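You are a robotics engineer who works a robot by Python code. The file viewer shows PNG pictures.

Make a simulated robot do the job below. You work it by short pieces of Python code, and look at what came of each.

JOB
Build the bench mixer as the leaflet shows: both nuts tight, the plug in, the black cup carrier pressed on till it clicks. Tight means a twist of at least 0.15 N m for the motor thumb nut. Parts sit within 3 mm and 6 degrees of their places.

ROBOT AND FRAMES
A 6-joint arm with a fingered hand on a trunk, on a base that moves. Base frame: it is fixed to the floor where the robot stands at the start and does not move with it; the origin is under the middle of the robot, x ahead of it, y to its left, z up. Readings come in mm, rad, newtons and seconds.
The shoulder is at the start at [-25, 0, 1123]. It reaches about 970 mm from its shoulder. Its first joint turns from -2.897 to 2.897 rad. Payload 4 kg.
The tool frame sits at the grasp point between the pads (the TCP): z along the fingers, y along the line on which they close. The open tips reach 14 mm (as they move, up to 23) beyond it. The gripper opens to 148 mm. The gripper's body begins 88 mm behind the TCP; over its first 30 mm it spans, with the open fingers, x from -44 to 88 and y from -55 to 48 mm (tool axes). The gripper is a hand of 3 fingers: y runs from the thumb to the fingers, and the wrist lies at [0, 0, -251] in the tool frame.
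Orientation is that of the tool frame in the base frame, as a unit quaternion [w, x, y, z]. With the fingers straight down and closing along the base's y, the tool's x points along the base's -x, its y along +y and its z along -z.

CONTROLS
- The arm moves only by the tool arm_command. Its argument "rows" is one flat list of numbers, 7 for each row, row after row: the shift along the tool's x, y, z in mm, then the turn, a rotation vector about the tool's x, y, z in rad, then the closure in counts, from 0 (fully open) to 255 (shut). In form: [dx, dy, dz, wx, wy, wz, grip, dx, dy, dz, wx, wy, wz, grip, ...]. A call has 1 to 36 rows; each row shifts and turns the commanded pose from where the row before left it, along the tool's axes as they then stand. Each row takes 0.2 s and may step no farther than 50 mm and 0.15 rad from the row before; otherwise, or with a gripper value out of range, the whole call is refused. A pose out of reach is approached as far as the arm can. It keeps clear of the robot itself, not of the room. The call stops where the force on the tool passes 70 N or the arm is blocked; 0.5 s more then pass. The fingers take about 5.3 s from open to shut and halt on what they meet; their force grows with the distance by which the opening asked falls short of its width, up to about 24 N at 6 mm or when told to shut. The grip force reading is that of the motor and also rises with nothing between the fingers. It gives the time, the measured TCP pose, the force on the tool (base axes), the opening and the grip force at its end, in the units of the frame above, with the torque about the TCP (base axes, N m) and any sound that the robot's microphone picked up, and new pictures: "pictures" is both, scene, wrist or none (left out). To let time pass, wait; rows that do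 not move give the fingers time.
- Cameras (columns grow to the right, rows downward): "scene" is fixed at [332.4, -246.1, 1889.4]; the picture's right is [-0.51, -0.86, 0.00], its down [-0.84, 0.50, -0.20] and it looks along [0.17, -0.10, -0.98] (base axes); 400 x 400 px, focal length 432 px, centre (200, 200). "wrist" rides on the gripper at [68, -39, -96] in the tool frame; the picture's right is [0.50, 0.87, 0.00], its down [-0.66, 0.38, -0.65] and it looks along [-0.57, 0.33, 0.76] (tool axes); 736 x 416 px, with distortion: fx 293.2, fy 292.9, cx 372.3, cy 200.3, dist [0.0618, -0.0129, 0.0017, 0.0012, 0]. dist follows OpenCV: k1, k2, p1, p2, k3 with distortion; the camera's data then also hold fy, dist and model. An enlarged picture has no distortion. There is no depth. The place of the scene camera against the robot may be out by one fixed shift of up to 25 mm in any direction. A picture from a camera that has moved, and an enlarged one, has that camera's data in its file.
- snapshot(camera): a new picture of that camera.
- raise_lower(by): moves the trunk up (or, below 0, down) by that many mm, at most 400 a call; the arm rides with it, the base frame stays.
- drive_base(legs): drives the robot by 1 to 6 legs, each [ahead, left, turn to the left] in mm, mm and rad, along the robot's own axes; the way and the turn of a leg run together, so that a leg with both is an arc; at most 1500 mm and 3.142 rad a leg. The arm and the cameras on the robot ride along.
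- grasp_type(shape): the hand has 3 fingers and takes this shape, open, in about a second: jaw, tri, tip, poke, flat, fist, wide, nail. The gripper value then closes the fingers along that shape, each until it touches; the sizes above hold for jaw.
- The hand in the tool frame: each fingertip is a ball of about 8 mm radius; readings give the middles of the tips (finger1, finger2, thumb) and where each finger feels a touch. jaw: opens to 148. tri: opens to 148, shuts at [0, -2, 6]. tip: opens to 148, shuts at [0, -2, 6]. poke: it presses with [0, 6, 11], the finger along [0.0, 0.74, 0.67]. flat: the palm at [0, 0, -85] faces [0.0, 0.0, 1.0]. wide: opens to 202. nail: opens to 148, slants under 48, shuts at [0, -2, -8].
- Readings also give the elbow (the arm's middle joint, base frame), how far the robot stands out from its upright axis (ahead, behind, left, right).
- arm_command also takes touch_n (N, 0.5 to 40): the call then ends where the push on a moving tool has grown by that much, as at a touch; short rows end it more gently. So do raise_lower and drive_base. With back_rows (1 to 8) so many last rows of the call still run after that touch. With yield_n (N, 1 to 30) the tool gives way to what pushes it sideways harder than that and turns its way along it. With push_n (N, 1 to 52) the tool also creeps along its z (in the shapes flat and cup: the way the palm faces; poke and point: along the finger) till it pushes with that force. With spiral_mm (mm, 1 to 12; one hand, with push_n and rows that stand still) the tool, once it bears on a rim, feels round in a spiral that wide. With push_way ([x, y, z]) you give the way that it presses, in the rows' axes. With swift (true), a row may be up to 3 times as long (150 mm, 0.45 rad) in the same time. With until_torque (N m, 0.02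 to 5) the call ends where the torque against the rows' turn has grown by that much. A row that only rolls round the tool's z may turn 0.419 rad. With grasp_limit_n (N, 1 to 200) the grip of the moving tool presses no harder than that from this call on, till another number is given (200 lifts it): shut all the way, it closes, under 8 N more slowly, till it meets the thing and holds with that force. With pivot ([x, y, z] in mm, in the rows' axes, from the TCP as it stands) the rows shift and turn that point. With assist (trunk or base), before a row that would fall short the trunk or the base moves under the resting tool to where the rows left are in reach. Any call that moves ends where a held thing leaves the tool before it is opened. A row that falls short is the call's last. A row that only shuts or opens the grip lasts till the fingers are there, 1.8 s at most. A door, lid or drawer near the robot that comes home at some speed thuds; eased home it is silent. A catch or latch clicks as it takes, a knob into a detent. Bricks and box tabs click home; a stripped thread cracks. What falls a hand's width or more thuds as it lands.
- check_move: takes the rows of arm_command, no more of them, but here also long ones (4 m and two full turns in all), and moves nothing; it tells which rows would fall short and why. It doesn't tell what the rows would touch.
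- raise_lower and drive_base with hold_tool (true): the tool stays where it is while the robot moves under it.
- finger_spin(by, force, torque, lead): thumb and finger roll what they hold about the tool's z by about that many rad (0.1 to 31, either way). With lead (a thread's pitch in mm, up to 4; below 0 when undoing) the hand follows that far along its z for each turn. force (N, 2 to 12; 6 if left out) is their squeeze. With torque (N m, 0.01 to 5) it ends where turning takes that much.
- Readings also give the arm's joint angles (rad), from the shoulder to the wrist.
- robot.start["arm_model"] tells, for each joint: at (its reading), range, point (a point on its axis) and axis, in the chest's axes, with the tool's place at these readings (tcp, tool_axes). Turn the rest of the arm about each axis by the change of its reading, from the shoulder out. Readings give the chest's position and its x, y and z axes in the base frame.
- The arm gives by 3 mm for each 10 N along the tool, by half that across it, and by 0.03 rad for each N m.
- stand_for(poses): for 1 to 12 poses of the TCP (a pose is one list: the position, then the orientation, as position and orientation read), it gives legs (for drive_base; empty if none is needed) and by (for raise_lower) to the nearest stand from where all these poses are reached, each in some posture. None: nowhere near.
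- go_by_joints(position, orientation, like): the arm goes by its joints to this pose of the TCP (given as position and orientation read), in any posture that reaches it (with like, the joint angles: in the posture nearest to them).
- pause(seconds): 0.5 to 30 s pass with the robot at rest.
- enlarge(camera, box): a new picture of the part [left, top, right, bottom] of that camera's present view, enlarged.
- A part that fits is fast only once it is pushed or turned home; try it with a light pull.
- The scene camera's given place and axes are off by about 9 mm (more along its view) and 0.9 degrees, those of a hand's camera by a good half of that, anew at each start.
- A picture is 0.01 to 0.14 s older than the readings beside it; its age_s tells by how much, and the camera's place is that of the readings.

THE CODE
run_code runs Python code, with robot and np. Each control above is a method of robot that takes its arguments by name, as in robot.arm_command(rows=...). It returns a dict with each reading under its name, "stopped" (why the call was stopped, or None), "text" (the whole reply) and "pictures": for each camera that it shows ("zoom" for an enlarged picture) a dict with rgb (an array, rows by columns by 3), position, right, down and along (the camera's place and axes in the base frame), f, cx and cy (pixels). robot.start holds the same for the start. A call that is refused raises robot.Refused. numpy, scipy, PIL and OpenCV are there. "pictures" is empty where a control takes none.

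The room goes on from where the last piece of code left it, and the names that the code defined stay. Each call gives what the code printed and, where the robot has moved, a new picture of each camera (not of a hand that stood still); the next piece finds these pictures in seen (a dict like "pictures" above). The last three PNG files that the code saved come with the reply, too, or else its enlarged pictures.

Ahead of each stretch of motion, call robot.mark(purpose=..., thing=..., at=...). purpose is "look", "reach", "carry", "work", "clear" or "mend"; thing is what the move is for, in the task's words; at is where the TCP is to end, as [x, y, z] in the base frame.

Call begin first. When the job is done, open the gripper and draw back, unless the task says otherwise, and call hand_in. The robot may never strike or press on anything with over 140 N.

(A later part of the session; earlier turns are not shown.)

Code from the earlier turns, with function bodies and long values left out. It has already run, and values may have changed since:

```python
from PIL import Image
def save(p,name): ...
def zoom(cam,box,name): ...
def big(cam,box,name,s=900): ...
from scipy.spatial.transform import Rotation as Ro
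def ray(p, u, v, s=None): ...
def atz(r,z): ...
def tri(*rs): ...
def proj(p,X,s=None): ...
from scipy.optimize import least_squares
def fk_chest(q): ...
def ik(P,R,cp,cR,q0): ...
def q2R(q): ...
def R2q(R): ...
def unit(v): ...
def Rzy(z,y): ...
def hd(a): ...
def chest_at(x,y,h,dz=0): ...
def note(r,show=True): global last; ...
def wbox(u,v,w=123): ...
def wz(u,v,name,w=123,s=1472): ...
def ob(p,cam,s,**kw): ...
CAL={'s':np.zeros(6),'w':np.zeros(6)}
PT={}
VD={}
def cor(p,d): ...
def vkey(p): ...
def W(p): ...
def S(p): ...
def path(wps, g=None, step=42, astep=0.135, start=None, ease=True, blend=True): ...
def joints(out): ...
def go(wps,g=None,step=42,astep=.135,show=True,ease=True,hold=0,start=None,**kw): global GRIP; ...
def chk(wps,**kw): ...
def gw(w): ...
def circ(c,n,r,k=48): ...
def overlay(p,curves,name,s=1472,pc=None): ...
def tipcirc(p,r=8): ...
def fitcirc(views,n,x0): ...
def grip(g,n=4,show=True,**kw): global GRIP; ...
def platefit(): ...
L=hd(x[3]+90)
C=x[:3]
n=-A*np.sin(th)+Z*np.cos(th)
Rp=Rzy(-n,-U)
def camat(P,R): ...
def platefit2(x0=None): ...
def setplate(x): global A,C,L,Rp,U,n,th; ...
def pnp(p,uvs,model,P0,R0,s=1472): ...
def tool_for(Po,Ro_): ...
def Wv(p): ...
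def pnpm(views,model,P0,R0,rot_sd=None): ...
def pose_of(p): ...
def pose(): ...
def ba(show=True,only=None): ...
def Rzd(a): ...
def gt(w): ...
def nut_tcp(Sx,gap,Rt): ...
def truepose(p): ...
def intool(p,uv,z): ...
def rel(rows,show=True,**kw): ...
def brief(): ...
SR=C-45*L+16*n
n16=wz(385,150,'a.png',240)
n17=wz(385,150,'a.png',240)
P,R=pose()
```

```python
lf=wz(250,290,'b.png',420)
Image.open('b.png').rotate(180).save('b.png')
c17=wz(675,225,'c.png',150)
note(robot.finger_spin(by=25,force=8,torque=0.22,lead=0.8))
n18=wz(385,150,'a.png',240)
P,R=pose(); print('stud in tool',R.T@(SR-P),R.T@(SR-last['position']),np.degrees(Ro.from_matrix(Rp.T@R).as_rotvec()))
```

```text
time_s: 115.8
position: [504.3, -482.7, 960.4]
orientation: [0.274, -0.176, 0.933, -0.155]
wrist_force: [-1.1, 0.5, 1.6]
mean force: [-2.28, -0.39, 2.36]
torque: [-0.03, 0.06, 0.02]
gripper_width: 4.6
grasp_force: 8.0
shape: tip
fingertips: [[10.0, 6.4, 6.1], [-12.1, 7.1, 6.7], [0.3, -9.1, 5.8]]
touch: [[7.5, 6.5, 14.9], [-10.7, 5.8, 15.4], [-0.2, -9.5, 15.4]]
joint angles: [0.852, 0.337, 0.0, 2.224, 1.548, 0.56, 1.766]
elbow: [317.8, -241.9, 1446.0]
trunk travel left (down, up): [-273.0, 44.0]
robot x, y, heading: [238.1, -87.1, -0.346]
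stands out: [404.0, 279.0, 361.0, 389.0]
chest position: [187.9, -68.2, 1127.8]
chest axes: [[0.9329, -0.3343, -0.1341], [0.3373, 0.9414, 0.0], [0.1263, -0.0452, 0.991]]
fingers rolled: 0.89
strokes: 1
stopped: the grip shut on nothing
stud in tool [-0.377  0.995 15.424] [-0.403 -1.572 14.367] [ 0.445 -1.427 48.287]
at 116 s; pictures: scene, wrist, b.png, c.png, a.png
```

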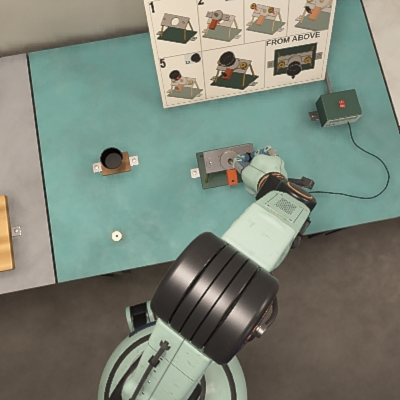

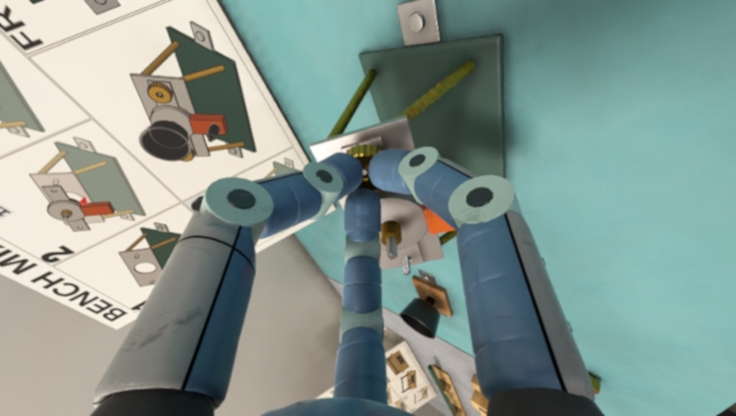

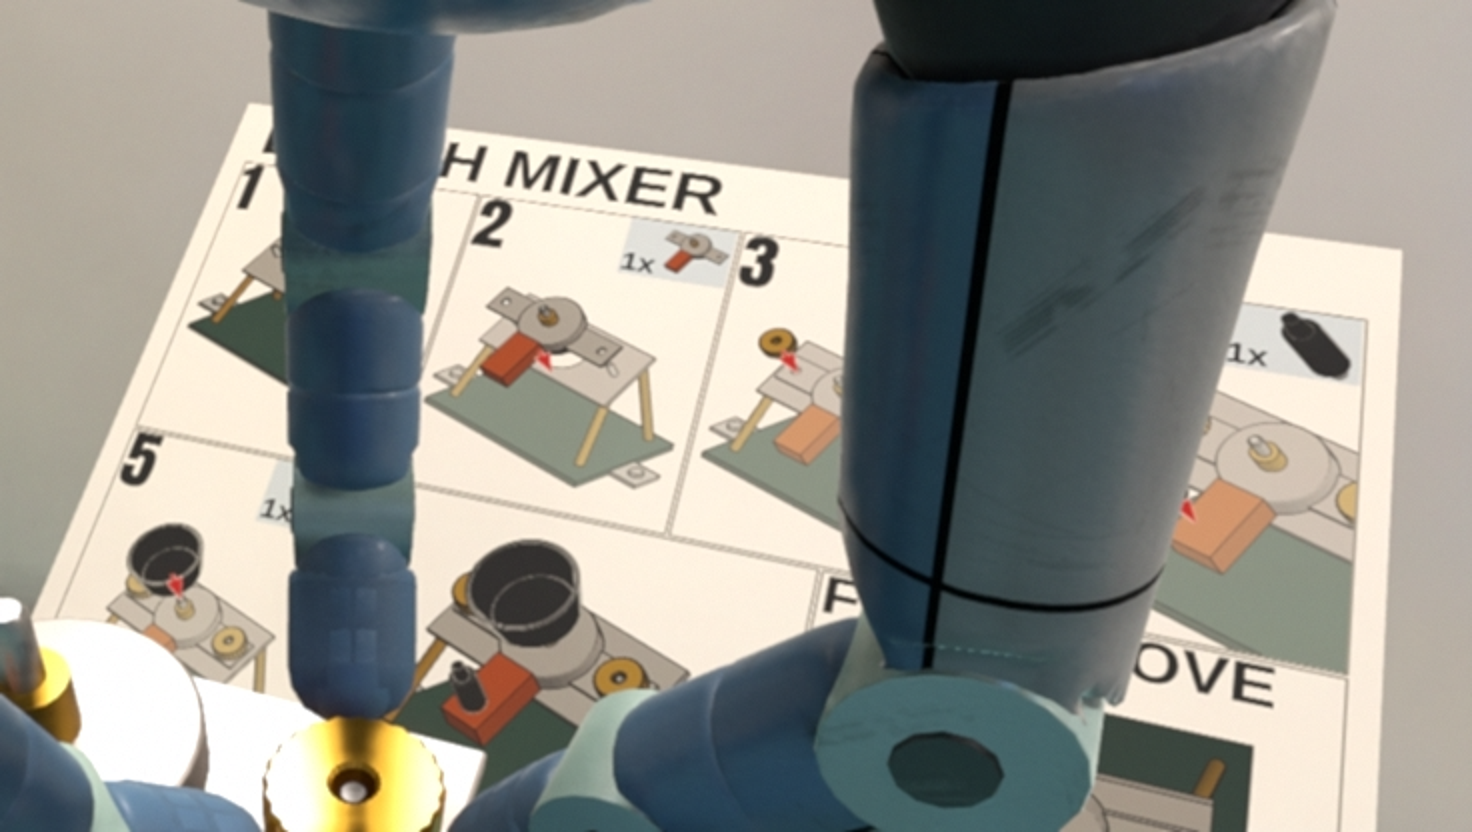

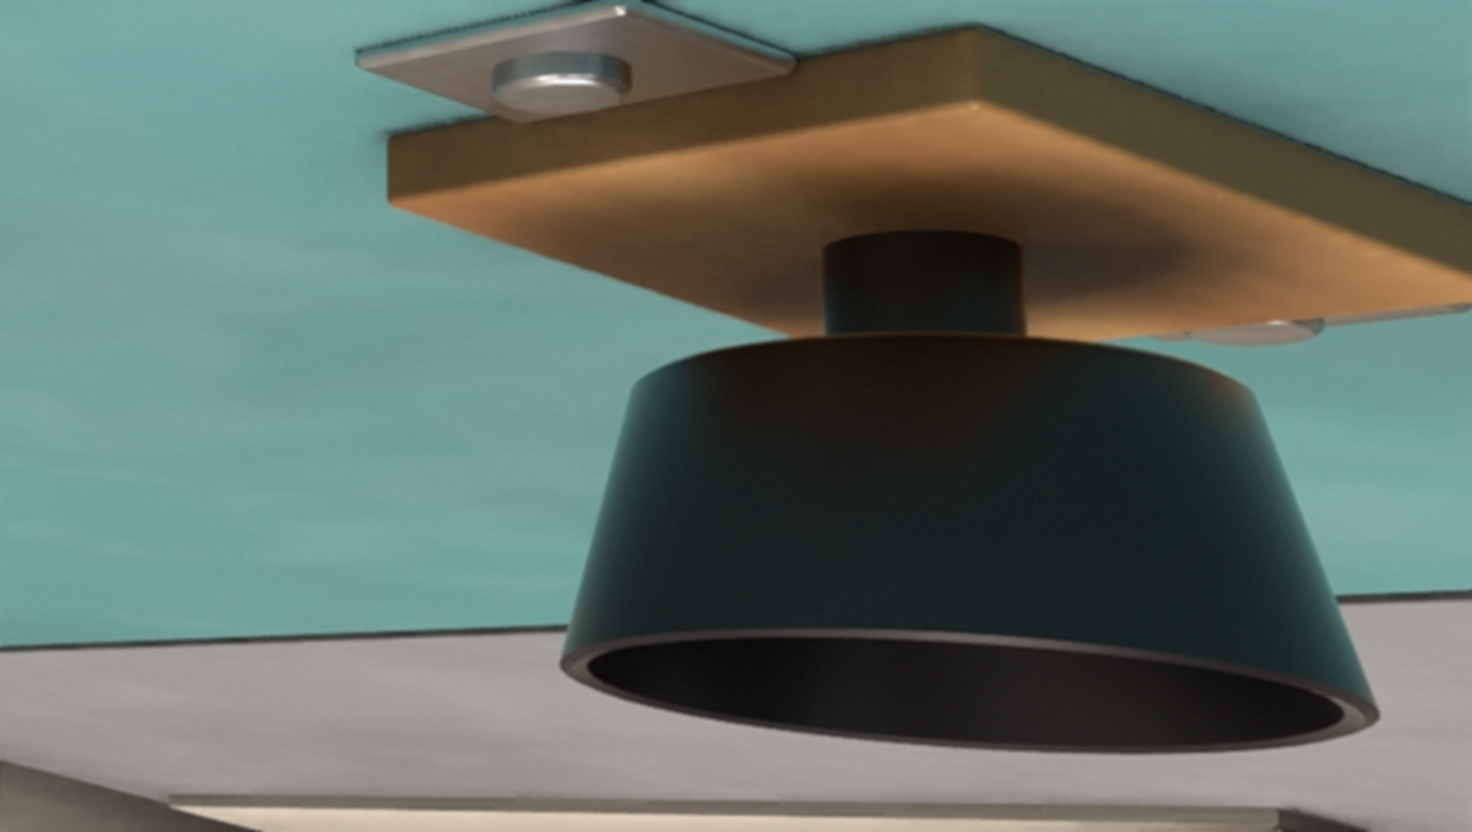

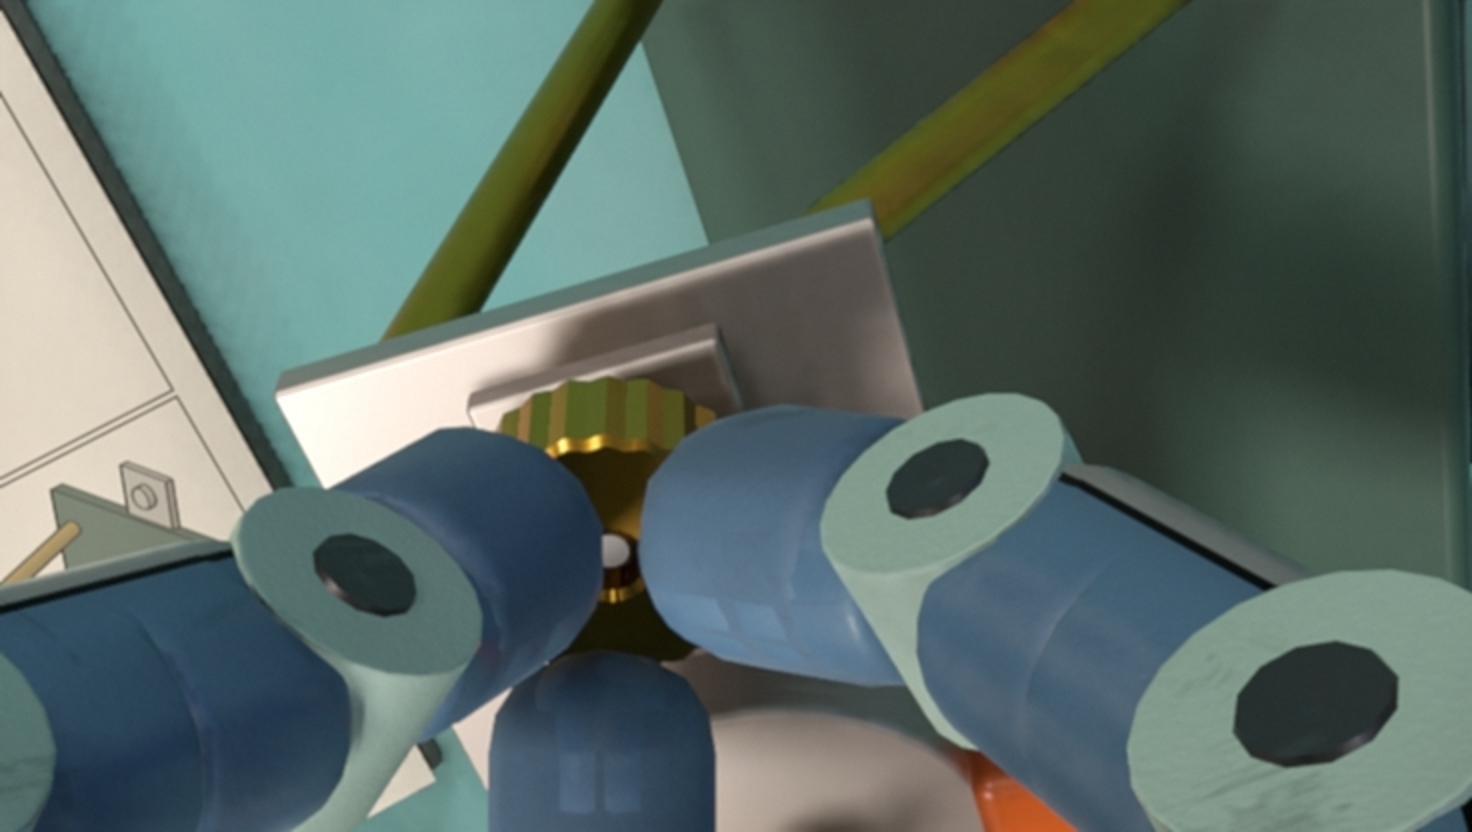

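```python
b18=wz(418,25,'a.png'); c18=wz(410,262,'b.png')
print({k:proj(W(n18),PT[k],1472).round() for k in ('pBR','pFR','stR','earR')})
print({k:proj(W(n17),PT[k],1472).round() for k in ('pBR','pFR','stR')})
print({k:proj(W(c18),PT[k],1472).round() for k in ('stL','shaft','cbR')})
```

```text
{'pBR': array([283., 399.]), 'pFR': array([876., 232.]), 'stR': array([616., 558.]), 'earR': array([485., 393.])}
{'pBR': array([394., 691.]), 'pFR': array([570., 182.]), 'stR': array([620., 631.])}
{'stL': array([721., 557.]), 'shaft': array([538., 341.]), 'cbR': array([939., 615.])}
at 116 s; pictures: a.png, b.png
```

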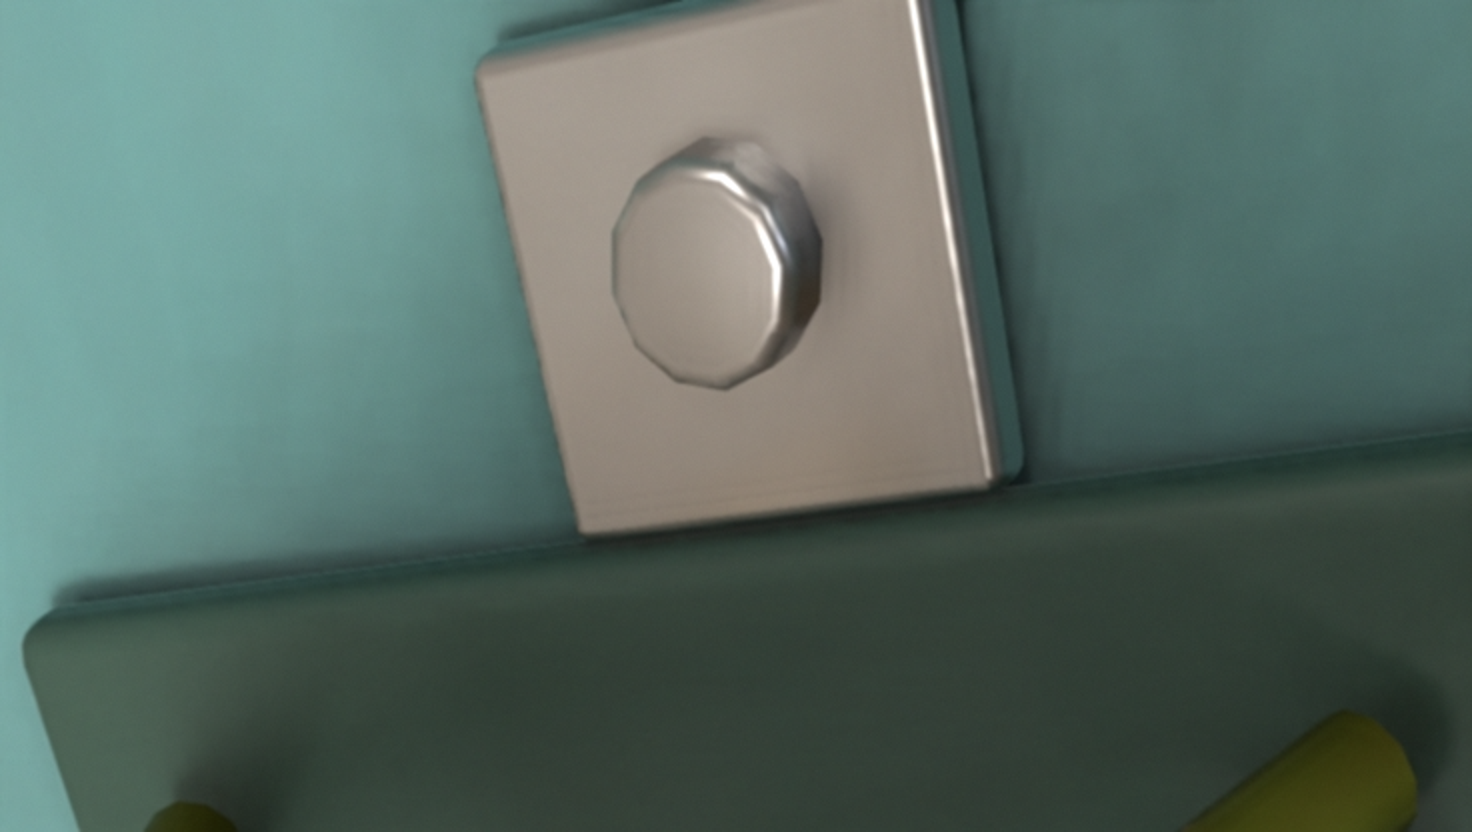

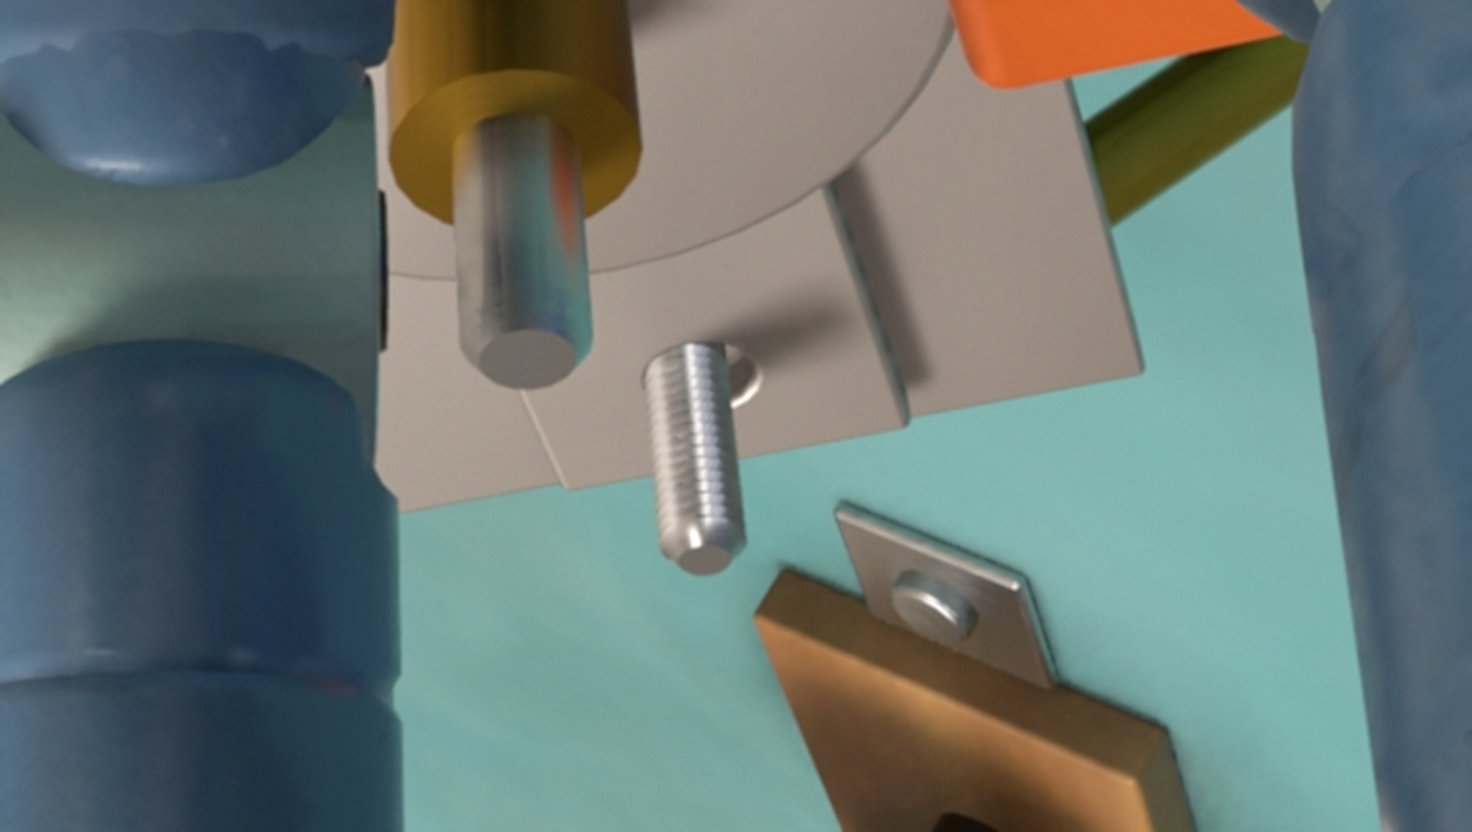

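```python
ob(n18,'w',1472,pBR=(276,393),pFR=(874,218),stR=(611,551)); ob(b18,'w',1472,sbR=(699,277)); ob(c18,'w',1472,stL=(704,560),pFL=(1144,372),cbR=(931,615))
ob(n17,'w',1472,pBR=(382,681),pFR=(557,153),stR=(608,613)); ob(c17,'w',1472,cbR=(561,100))
ob(n16,'w',1472,pBR=(580,166),stR=(603,628),sbR=(1092,350))
ba(only=['stR','stL']); x=platefit2(); setplate(x); SR=C-45*L+16*n; SL=C+45*L+16*n
def height_on_axis(p,uv,X0):
    pc=Wv(p); hs=np.linspace(-5,10,301); e=[np.linalg.norm(proj(pc,X0+h*n,1472)-uv) for h in hs]; return hs[np.argmin(e)],min(e)
for p,uv in ((n16,(602,657)),(n17,(607,631)),(n18,(611,568))):
    P,R=truepose(p); print('stud in tool',R.T@(PT['stR']-P),'axis',R.T@-n,'nut top over tip',height_on_axis(p,uv,PT['stR']),VD[vkey(p)][:3])
print(PT['stR'],SR)
```

```text
cost 163.084125451798 n 151
scene [-13.75    2.132  -8.219] [-5.37  12.644 13.599]
wrist [ 3.955  0.774 -6.204] [1.224 4.732 0.122] sd [0.277 0.747 0.719] [0.888 1.103 1.252]
stL [ 545.052 -402.778  948.569] [0.462 0.277 0.876]
stR [ 512.923 -486.958  948.646] [0.554 0.34  0.85 ]
  res w pBR [ 570.4 -416.9 1159.6] [ 3.511 -7.784]
  res w pBL [ 466.6 -494.2 1074.6] [-4.133 -3.022]
  res w pBR [ 482.2 -502.2 1046.7] [1.288 3.252]
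  res w pFR [ 482.2 -502.2 1046.7] [ 1.703 -3.199]
  res w pBL [ 482.2 -502.2 1046.7] [4.059 1.889]
[ 537.893 -448.26   935.39   -20.775    0.626   57.813   25.724   16.297   45.017] 35.86760837739373 7.1358164464373885
stud in tool [-0.286  0.539  6.032] axis [0.005 0.002 1.   ] nut top over tip (np.float64(3.450000000000001), np.float64(0.3233003336275515)) [-0.948 -0.349  0.083]
stud in tool [0.557 0.46  6.796] axis [ 0.009 -0.005  1.   ] nut top over tip (np.float64(2.1000000000000005), np.float64(0.15079824076576823)) [0.146 0.316 0.435]
stud in tool [-0.102  0.824 15.916] axis [ 0.023 -0.007  1.   ] nut top over tip (np.float64(2.2), np.float64(1.7966619871780787)) [ 0.425 -0.445  0.065]
[ 512.923 -486.958  948.646] [ 513.166 -487.009  948.356]
at 116 s; pictures: none, as the robot has not moved
```

```python
robot.mark(purpose='mend',thing='motor thumb nut',at=[float(v) for v in PT['stR']+3.8*n])
P,R=truepose(n18)
Rt=Rp@Rzd(69); Pt=PT['stR']+4.6*n
GO=gt(27)
rows=[0,0,-1.5,0,0,0,GO]
P1=P-1.5*R[:,2]
_,rr=path([(PT['stR']+15*n,Rt),(Pt,Rt)],g=GO,step=6,astep=.13,start=(P1,R),ease=False)
GRIP=GO
note(robot.arm_command(rows=rows+rr))
n19=wz(385,150,'a.png',240)
```

```text
time_s: 117.4
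position: [511.4, -485.4, 953.5]
orientation: [0.288, -0.003, 0.951, -0.111]
wrist_force: [0.7, -0.2, -0.2]
torque: [0.01, 0.0, 0.02]
gripper_width: 28.1
grasp_force: 0.0
shape: tip
fingertips: [[18.5, 11.3, 6.1], [-18.9, 11.0, 6.2], [-0.3, -21.7, 6.0]]
joint angles: [0.82, 0.351, 0.0, 2.222, 1.602, 0.52, 2.096]
elbow: [322.7, -245.0, 1442.5]
joints allow a turn about the tool's z of: [0.873, -5.061]
trunk travel left (down, up): [-273.0, 44.0]
robot x, y, heading: [238.1, -87.1, -0.346]
stands out: [420.0, 279.0, 361.0, 368.0]
chest position: [188.2, -68.3, 1127.9]
chest axes: [[0.9328, -0.3343, -0.1344], [0.3374, 0.9414, 0.0], [0.1265, -0.0453, 0.9909]]
at 117 s; pictures: scene, wrist, a.png
```

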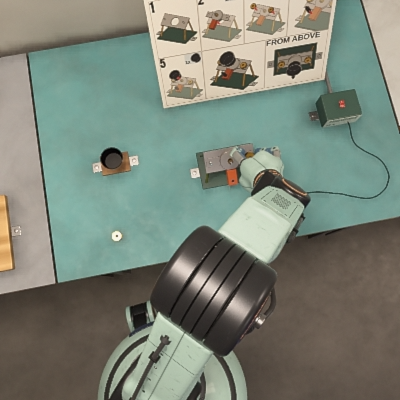

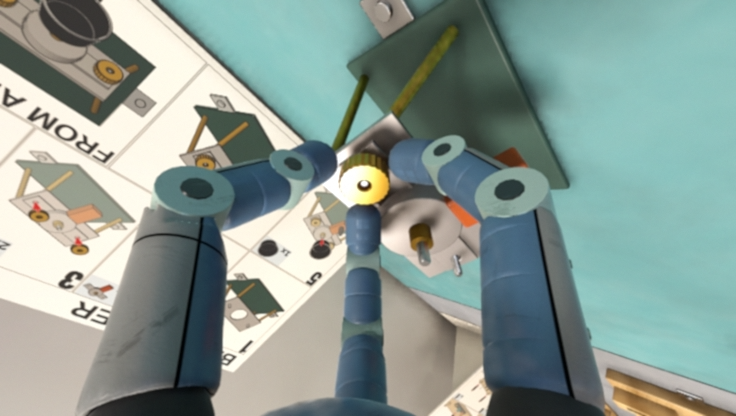

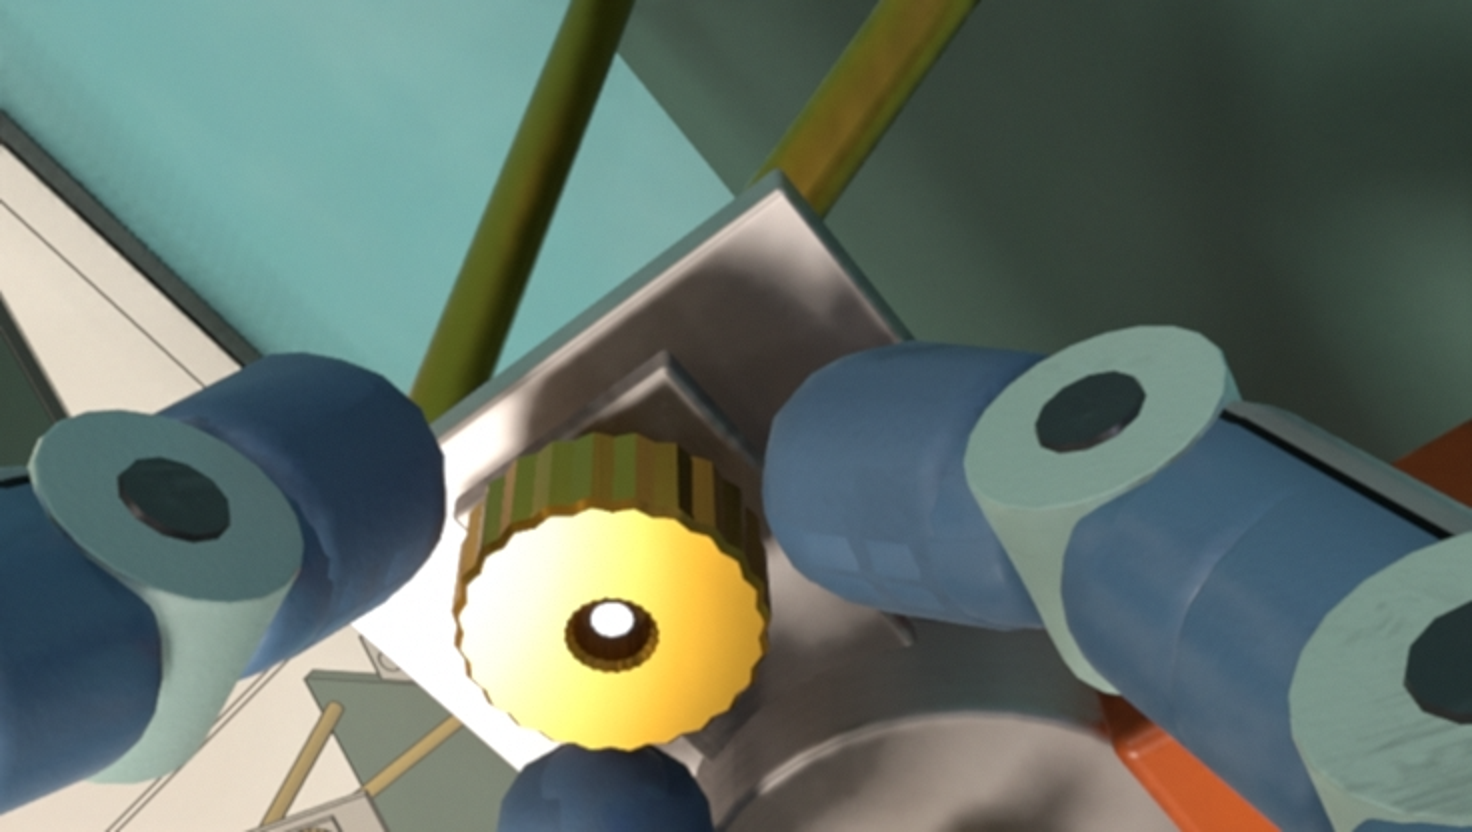

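```python
b19=wz(385,25,'a.png'); c19=wz(440,255,'b.png')
print({k:proj(W(c19),PT[k],1472).round() for k in ('stL','shaft','pFL','pBL')})
```

```text
{'stL': array([967., 656.]), 'shaft': array([554., 500.]), 'pFL': array([1447.,  331.]), 'pBL': array([621., 687.])}
at 117 s; pictures: a.png, b.png
```

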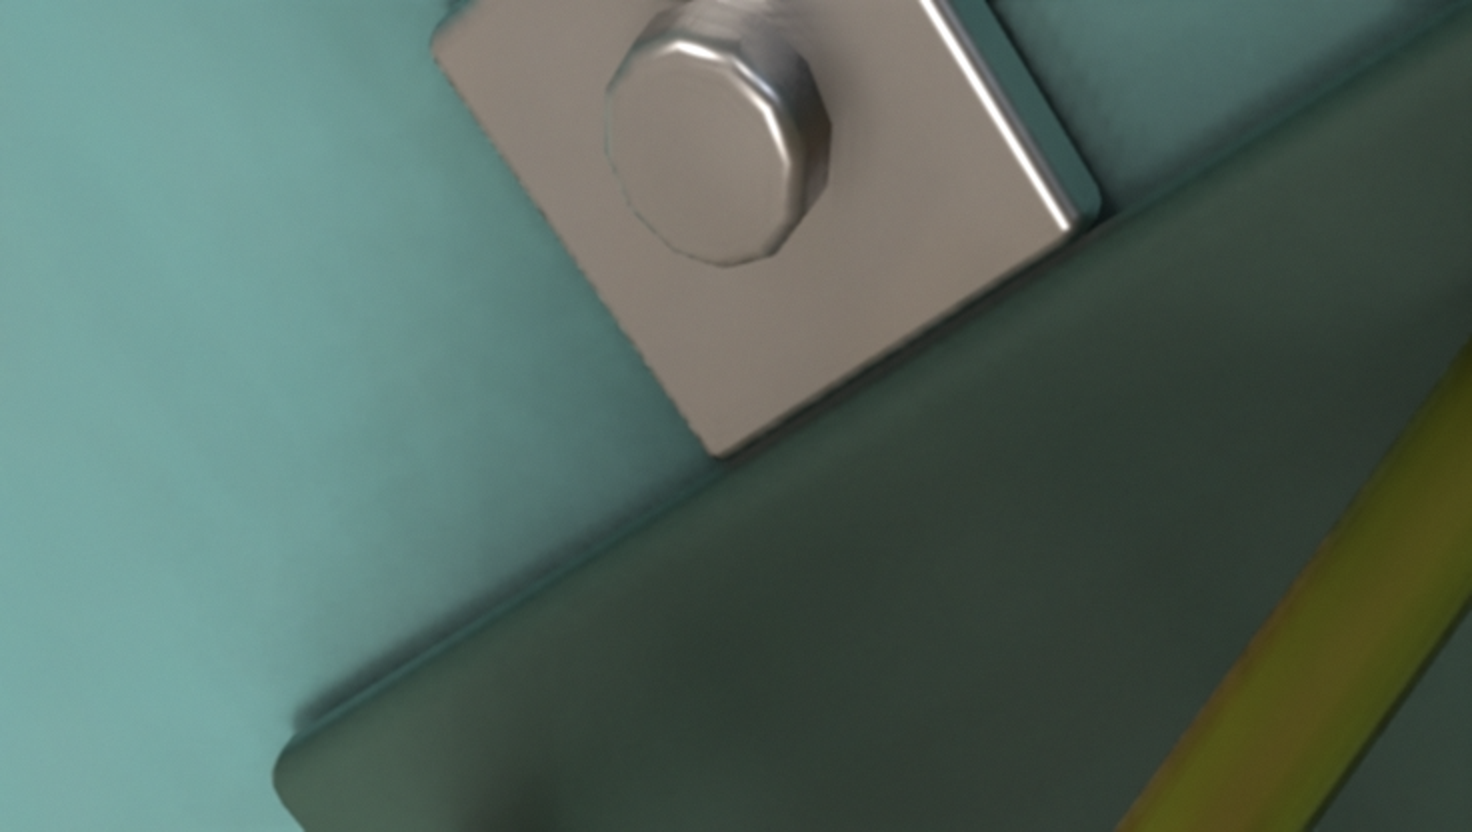

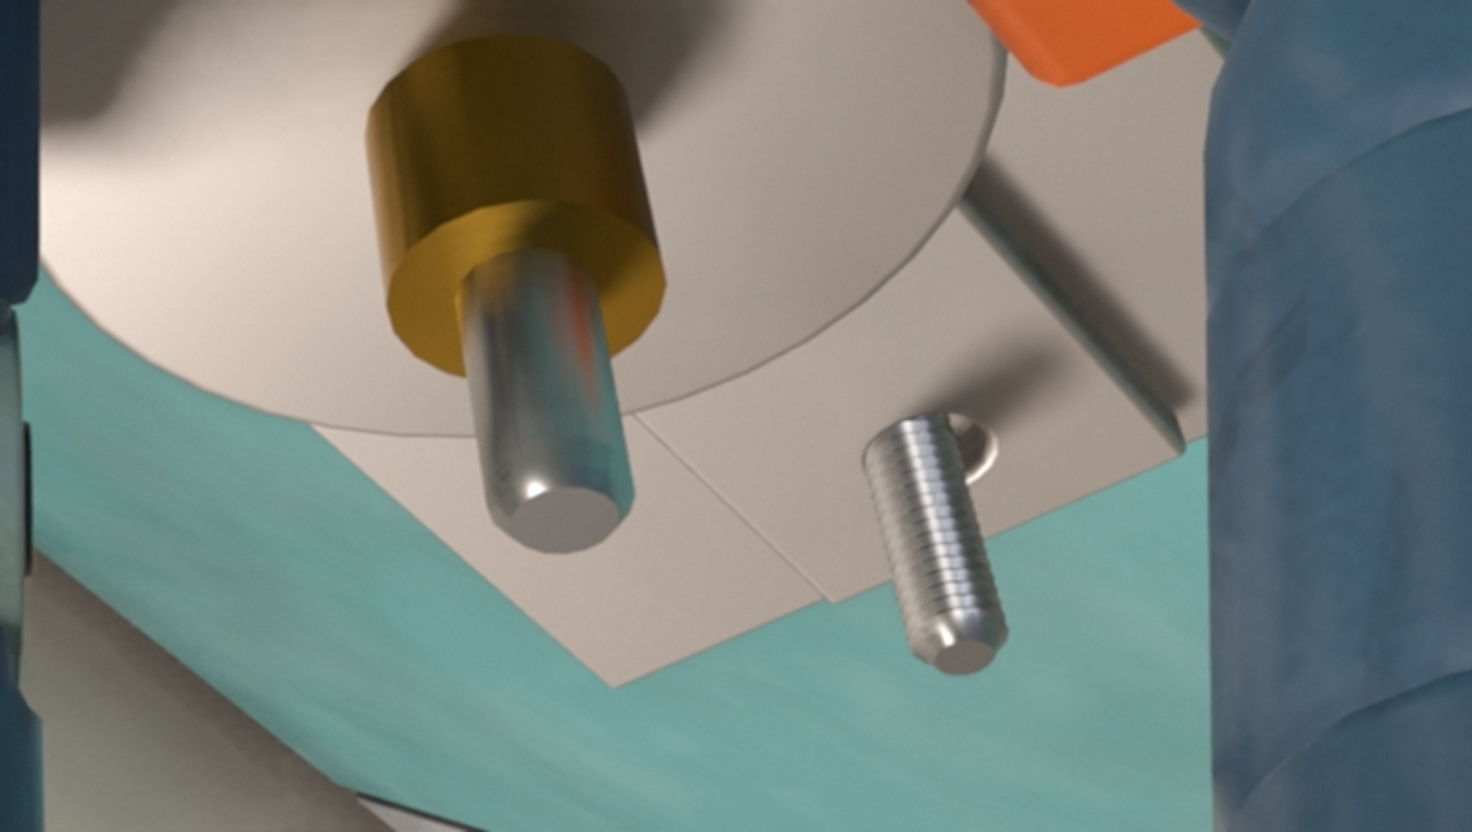

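```python
def locate(views,show=True):
    # views: [(pic,{name:uv})], all from one pose; returns the true tool pose; stores VD
    def f(d):
        r=np.concatenate([(proj(cor(p,CAL['w']+d),PT[k],1472)-uv)/(2 if k[0]=='p' or k[1]=='b' else 1.2) for p,uvs in views for k,uv in uvs.items()])
        return np.r_[r,d/[.8,.8,.8,.0012,.0012,.0012]]
    s=least_squares(f,np.zeros(6),x_scale='jac'); VD[vkey(views[0][0])]=s.x
    if show: print('loc res',s.fun.round(1))
    return truepose(views[0][0])
v=[(n19,dict(pFR=(783,188),stR=(612,619.5))),(b19,dict(sbR=(698,157))),(c19,dict(stL=(963,658),pBL=(614,688)))]
for p,u in v: ob(p,'w',1472,**u)
P,R=locate(v); d=R.T@(PT['stR']-P); print(d,R.T@-n,height_on_axis(n19,(612,636),PT['stR']),np.degrees(Ro.from_matrix(Rp.T@R).as_rotvec()))
robot.mark(purpose='work',thing='motor thumb nut',at=[float(v) for v in PT['stR']+3.5*n])
rel([(d[0]*.7,d[1]*.7,d[2]-3.5),(0,0,0,0,0,0,255),(0,0,0,0,0,0,255)],grasp_limit_n=12); GRIP=255
n20=wz(365,185,'a.png',160)
```

```text
loc res [-1.2  0.6 -1.   0.1  1.  -0.  -0.1 -0.4  1.   0.2  0.2  0.1  0.7  0.2  1.   0.1]
[1.374 0.312 5.014] [0.001 0.002 1.   ] (np.float64(1.9500000000000002), np.float64(1.6768929086444062)) [ 0.106  0.022 68.888]
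time_s: 118.7
position: [510.5, -484.9, 949.7]
orientation: [0.288, -0.003, 0.951, -0.111]
wrist_force: [-0.6, -0.7, 0.4]
mean force: [0.12, 0.0, 0.46]
torque: [0.02, 0.01, -0.04]
gripper_width: 19.5
grasp_force: 8.7
shape: tip
fingertips: [[13.6, 8.0, 5.2], [-15.1, 7.7, 5.0], [-0.1, -16.9, 5.0]]
touch: [[10.2, 5.0, 6.3], [-10.6, 5.8, 5.3], [-1.0, -10.9, 5.1]]
joint angles: [0.819, 0.356, 0.0, 2.222, 1.614, 0.518, 2.084]
elbow: [325.0, -244.0, 1441.4]
joints allow a turn about the tool's z of: [0.873, -5.061]
trunk travel left (down, up): [-273.0, 44.0]
robot x, y, heading: [238.1, -87.1, -0.346]
stands out: [418.0, 279.0, 361.0, 368.0]
chest position: [188.2, -68.4, 1127.8]
chest axes: [[0.9328, -0.3343, -0.1344], [0.3374, 0.9414, 0.0001], [0.1265, -0.0454, 0.9909]]
at 119 s; pictures: scene, wrist, a.png
```

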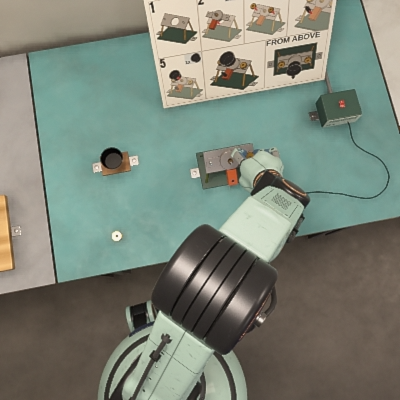

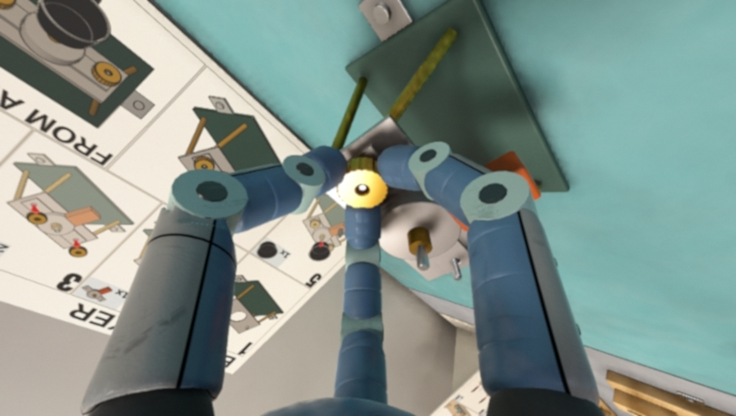

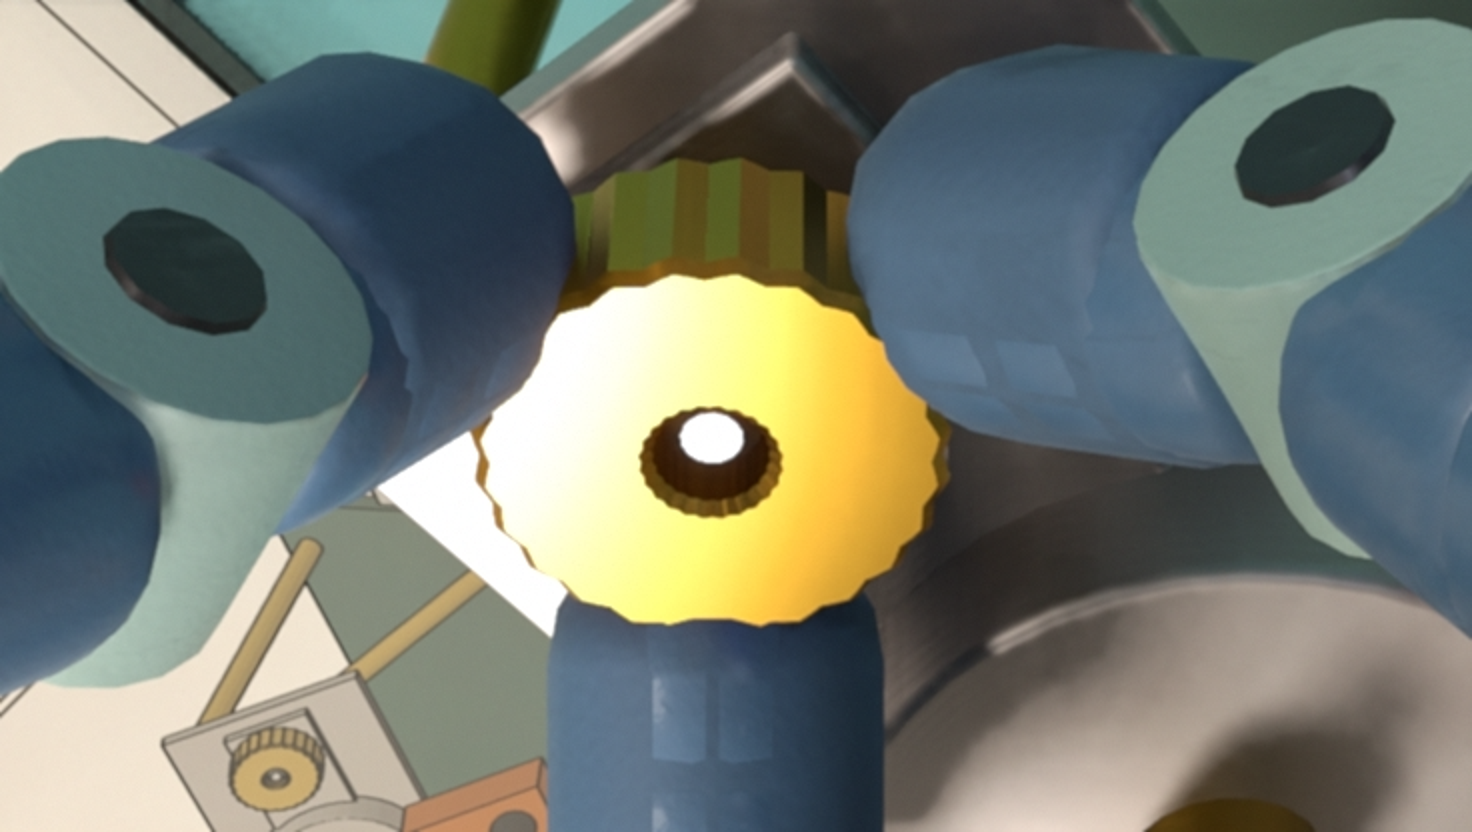

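```python
def tz(): 
    R=q2R(last['orientation']); return float(np.array(last['torque'])@R[:,2])
def ang(): return float(np.degrees(Ro.from_matrix(Rp.T@q2R(last['orientation'])).as_rotvec())[2])
def st():
    R=q2R(last['orientation'])
    print('t',last['time_s'],'ang %.1f'%ang(),'tz %.3f'%tz(),'F',(R.T@np.array(last.get('mean force',last['wrist_force']))).round(1),'w',last['gripper_width'],'gf',last['grasp_force'],'stop',last['stopped'],[l for l in last['text'].split('\n') if 'sound' in l or 'heard' in l or 'click' in l])
rel([(0,0,0.02,0,0,0.19)]*4,until_torque=0.2,show=False); st()
n21=wz(365,185,'a.png',160)
```

```text
t 120.0 ang 112.5 tz -0.020 F [-2.3  1.1  1.3] w 20.0 gf 11.3 stop None []
at 120 s; pictures: scene, wrist, a.png
```

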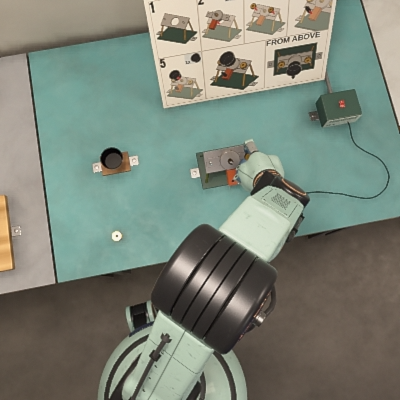

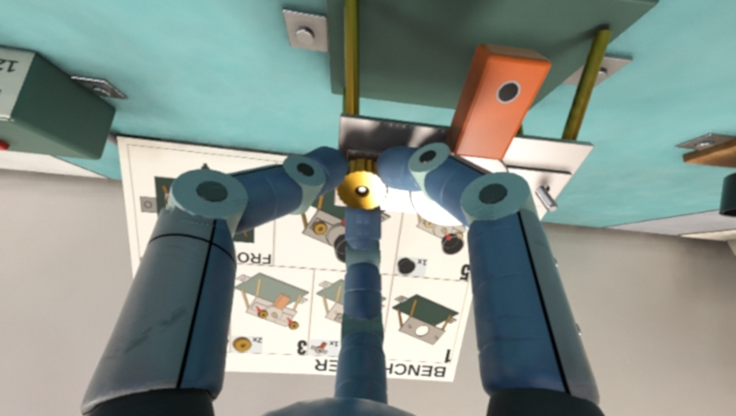

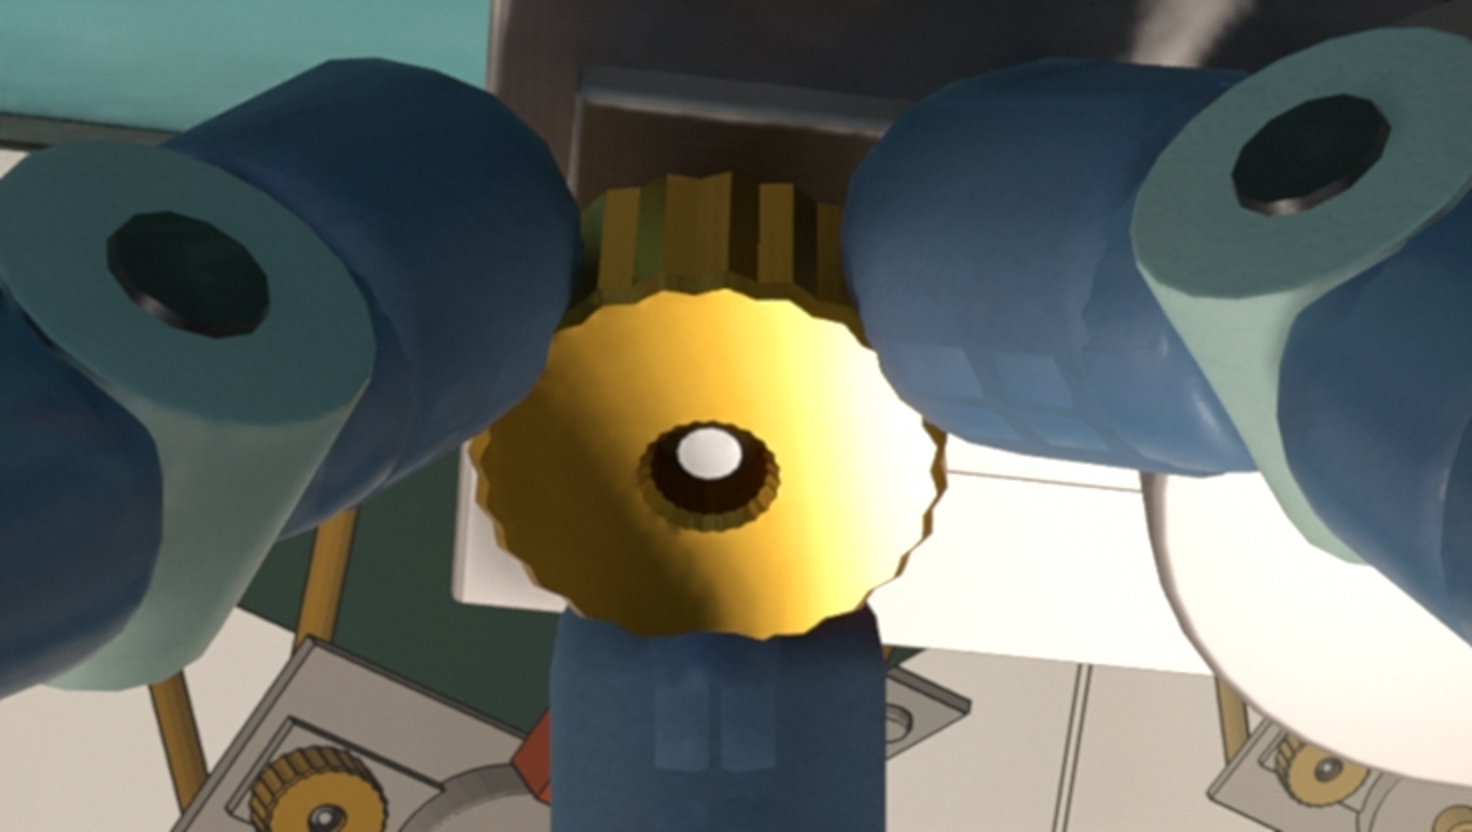

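```python
def strokes(lo,hi,N,tq=0.15,lim=12):
    global GRIP
    for i in range(N):
        a=np.radians(lo-ang())
        rel([(0,0,0,0,0,0,GO),(0,0,0,0,0,a/2,GO),(0,0,0,0,0,a/2,GO),(0,0,0,0,0,0,255)] if abs(a)<.83 else
            [(0,0,0,0,0,0,GO)]+[(0,0,0,0,0,a/3,GO)]*3+[(0,0,0,0,0,0,255)],show=False,grasp_limit_n=lim); GRIP=255
        if last['stopped'] or not 16<last['gripper_width']<23: st(); return
        b=np.radians(hi-ang())
        rel([(0,0,0.8*b/4/6.283,0,0,b/4)]*4,until_torque=tq,show=False); st()
        if last['stopped'] or abs(tz())>.08 or np.linalg.norm(last['wrist_force'])>8: return
strokes(68,114,6)
n22=wz(365,185,'a.png',160)
```

```text
t 124.0 ang 114.3 tz -0.026 F [ 1.2  2.2 -0.1] w 20.7 gf 12.1 stop None []
t 127.6 ang 114.0 tz -0.035 F [1.  0.7 0. ] w 18.4 gf 7.9 stop None []
t 131.6 ang 114.3 tz -0.021 F [1.8 2.2 0.2] w 19.0 gf 10.3 stop None []
t 135.7 ang 114.2 tz -0.028 F [ 1.3  2.1 -0.7] w 19.4 gf 12.1 stop None []
t 139.6 ang 114.0 tz -0.050 F [-0.3  0.7  0.7] w 19.1 gf 8.5 stop None []
t 143.6 ang 114.1 tz 0.003 F [0.6 1.8 0.5] w 18.0 gf 11.9 stop None []
at 144 s; pictures: scene, wrist, a.png
```

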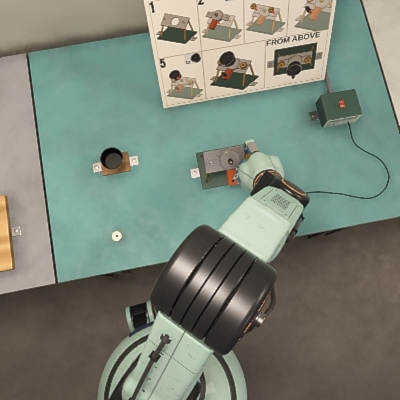

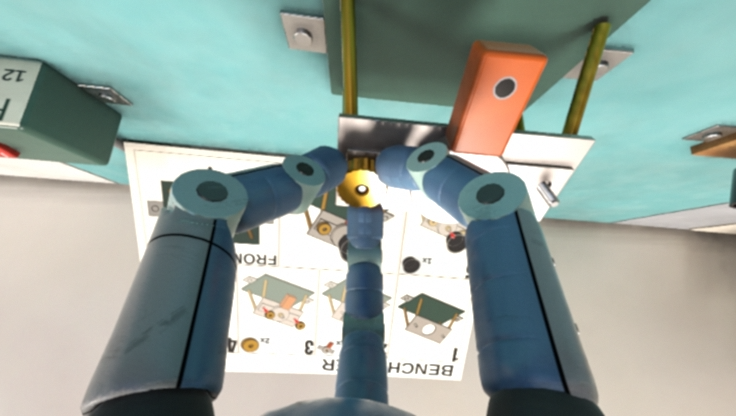

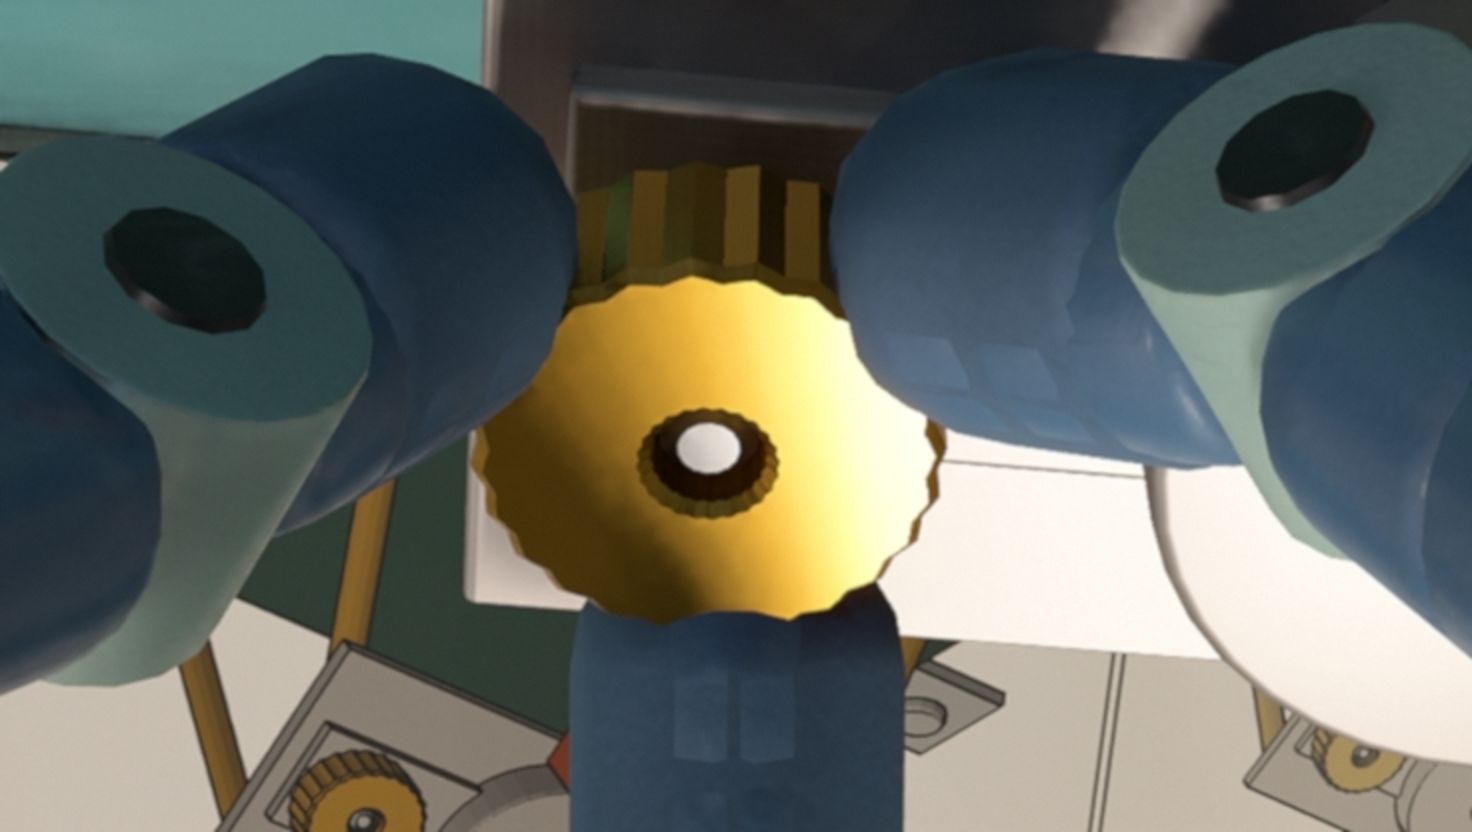

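```python
strokes(68,114,8)
n23=wz(365,185,'a.png',160)
```

```text
t 147.7 ang 113.9 tz 0.005 F [-0.2  3.7  0.4] w 18.7 gf 12.2 stop None []
t 151.6 ang 114.5 tz -0.016 F [ 0.9  2.1 -0.2] w 17.0 gf 12.0 stop None []
t 155.5 ang 114.3 tz 0.004 F [0.  3.6 0.7] w 17.6 gf 11.8 stop None []
t 159.9 ang 114.2 tz -0.055 F [1.7 1.3 0.3] w 18.0 gf 11.7 stop None []
t 163.8 ang 113.9 tz -0.093 F [-2.4  1.4  1.1] w 17.1 gf 12.3 stop None []
at 164 s; pictures: scene, wrist, a.png
```

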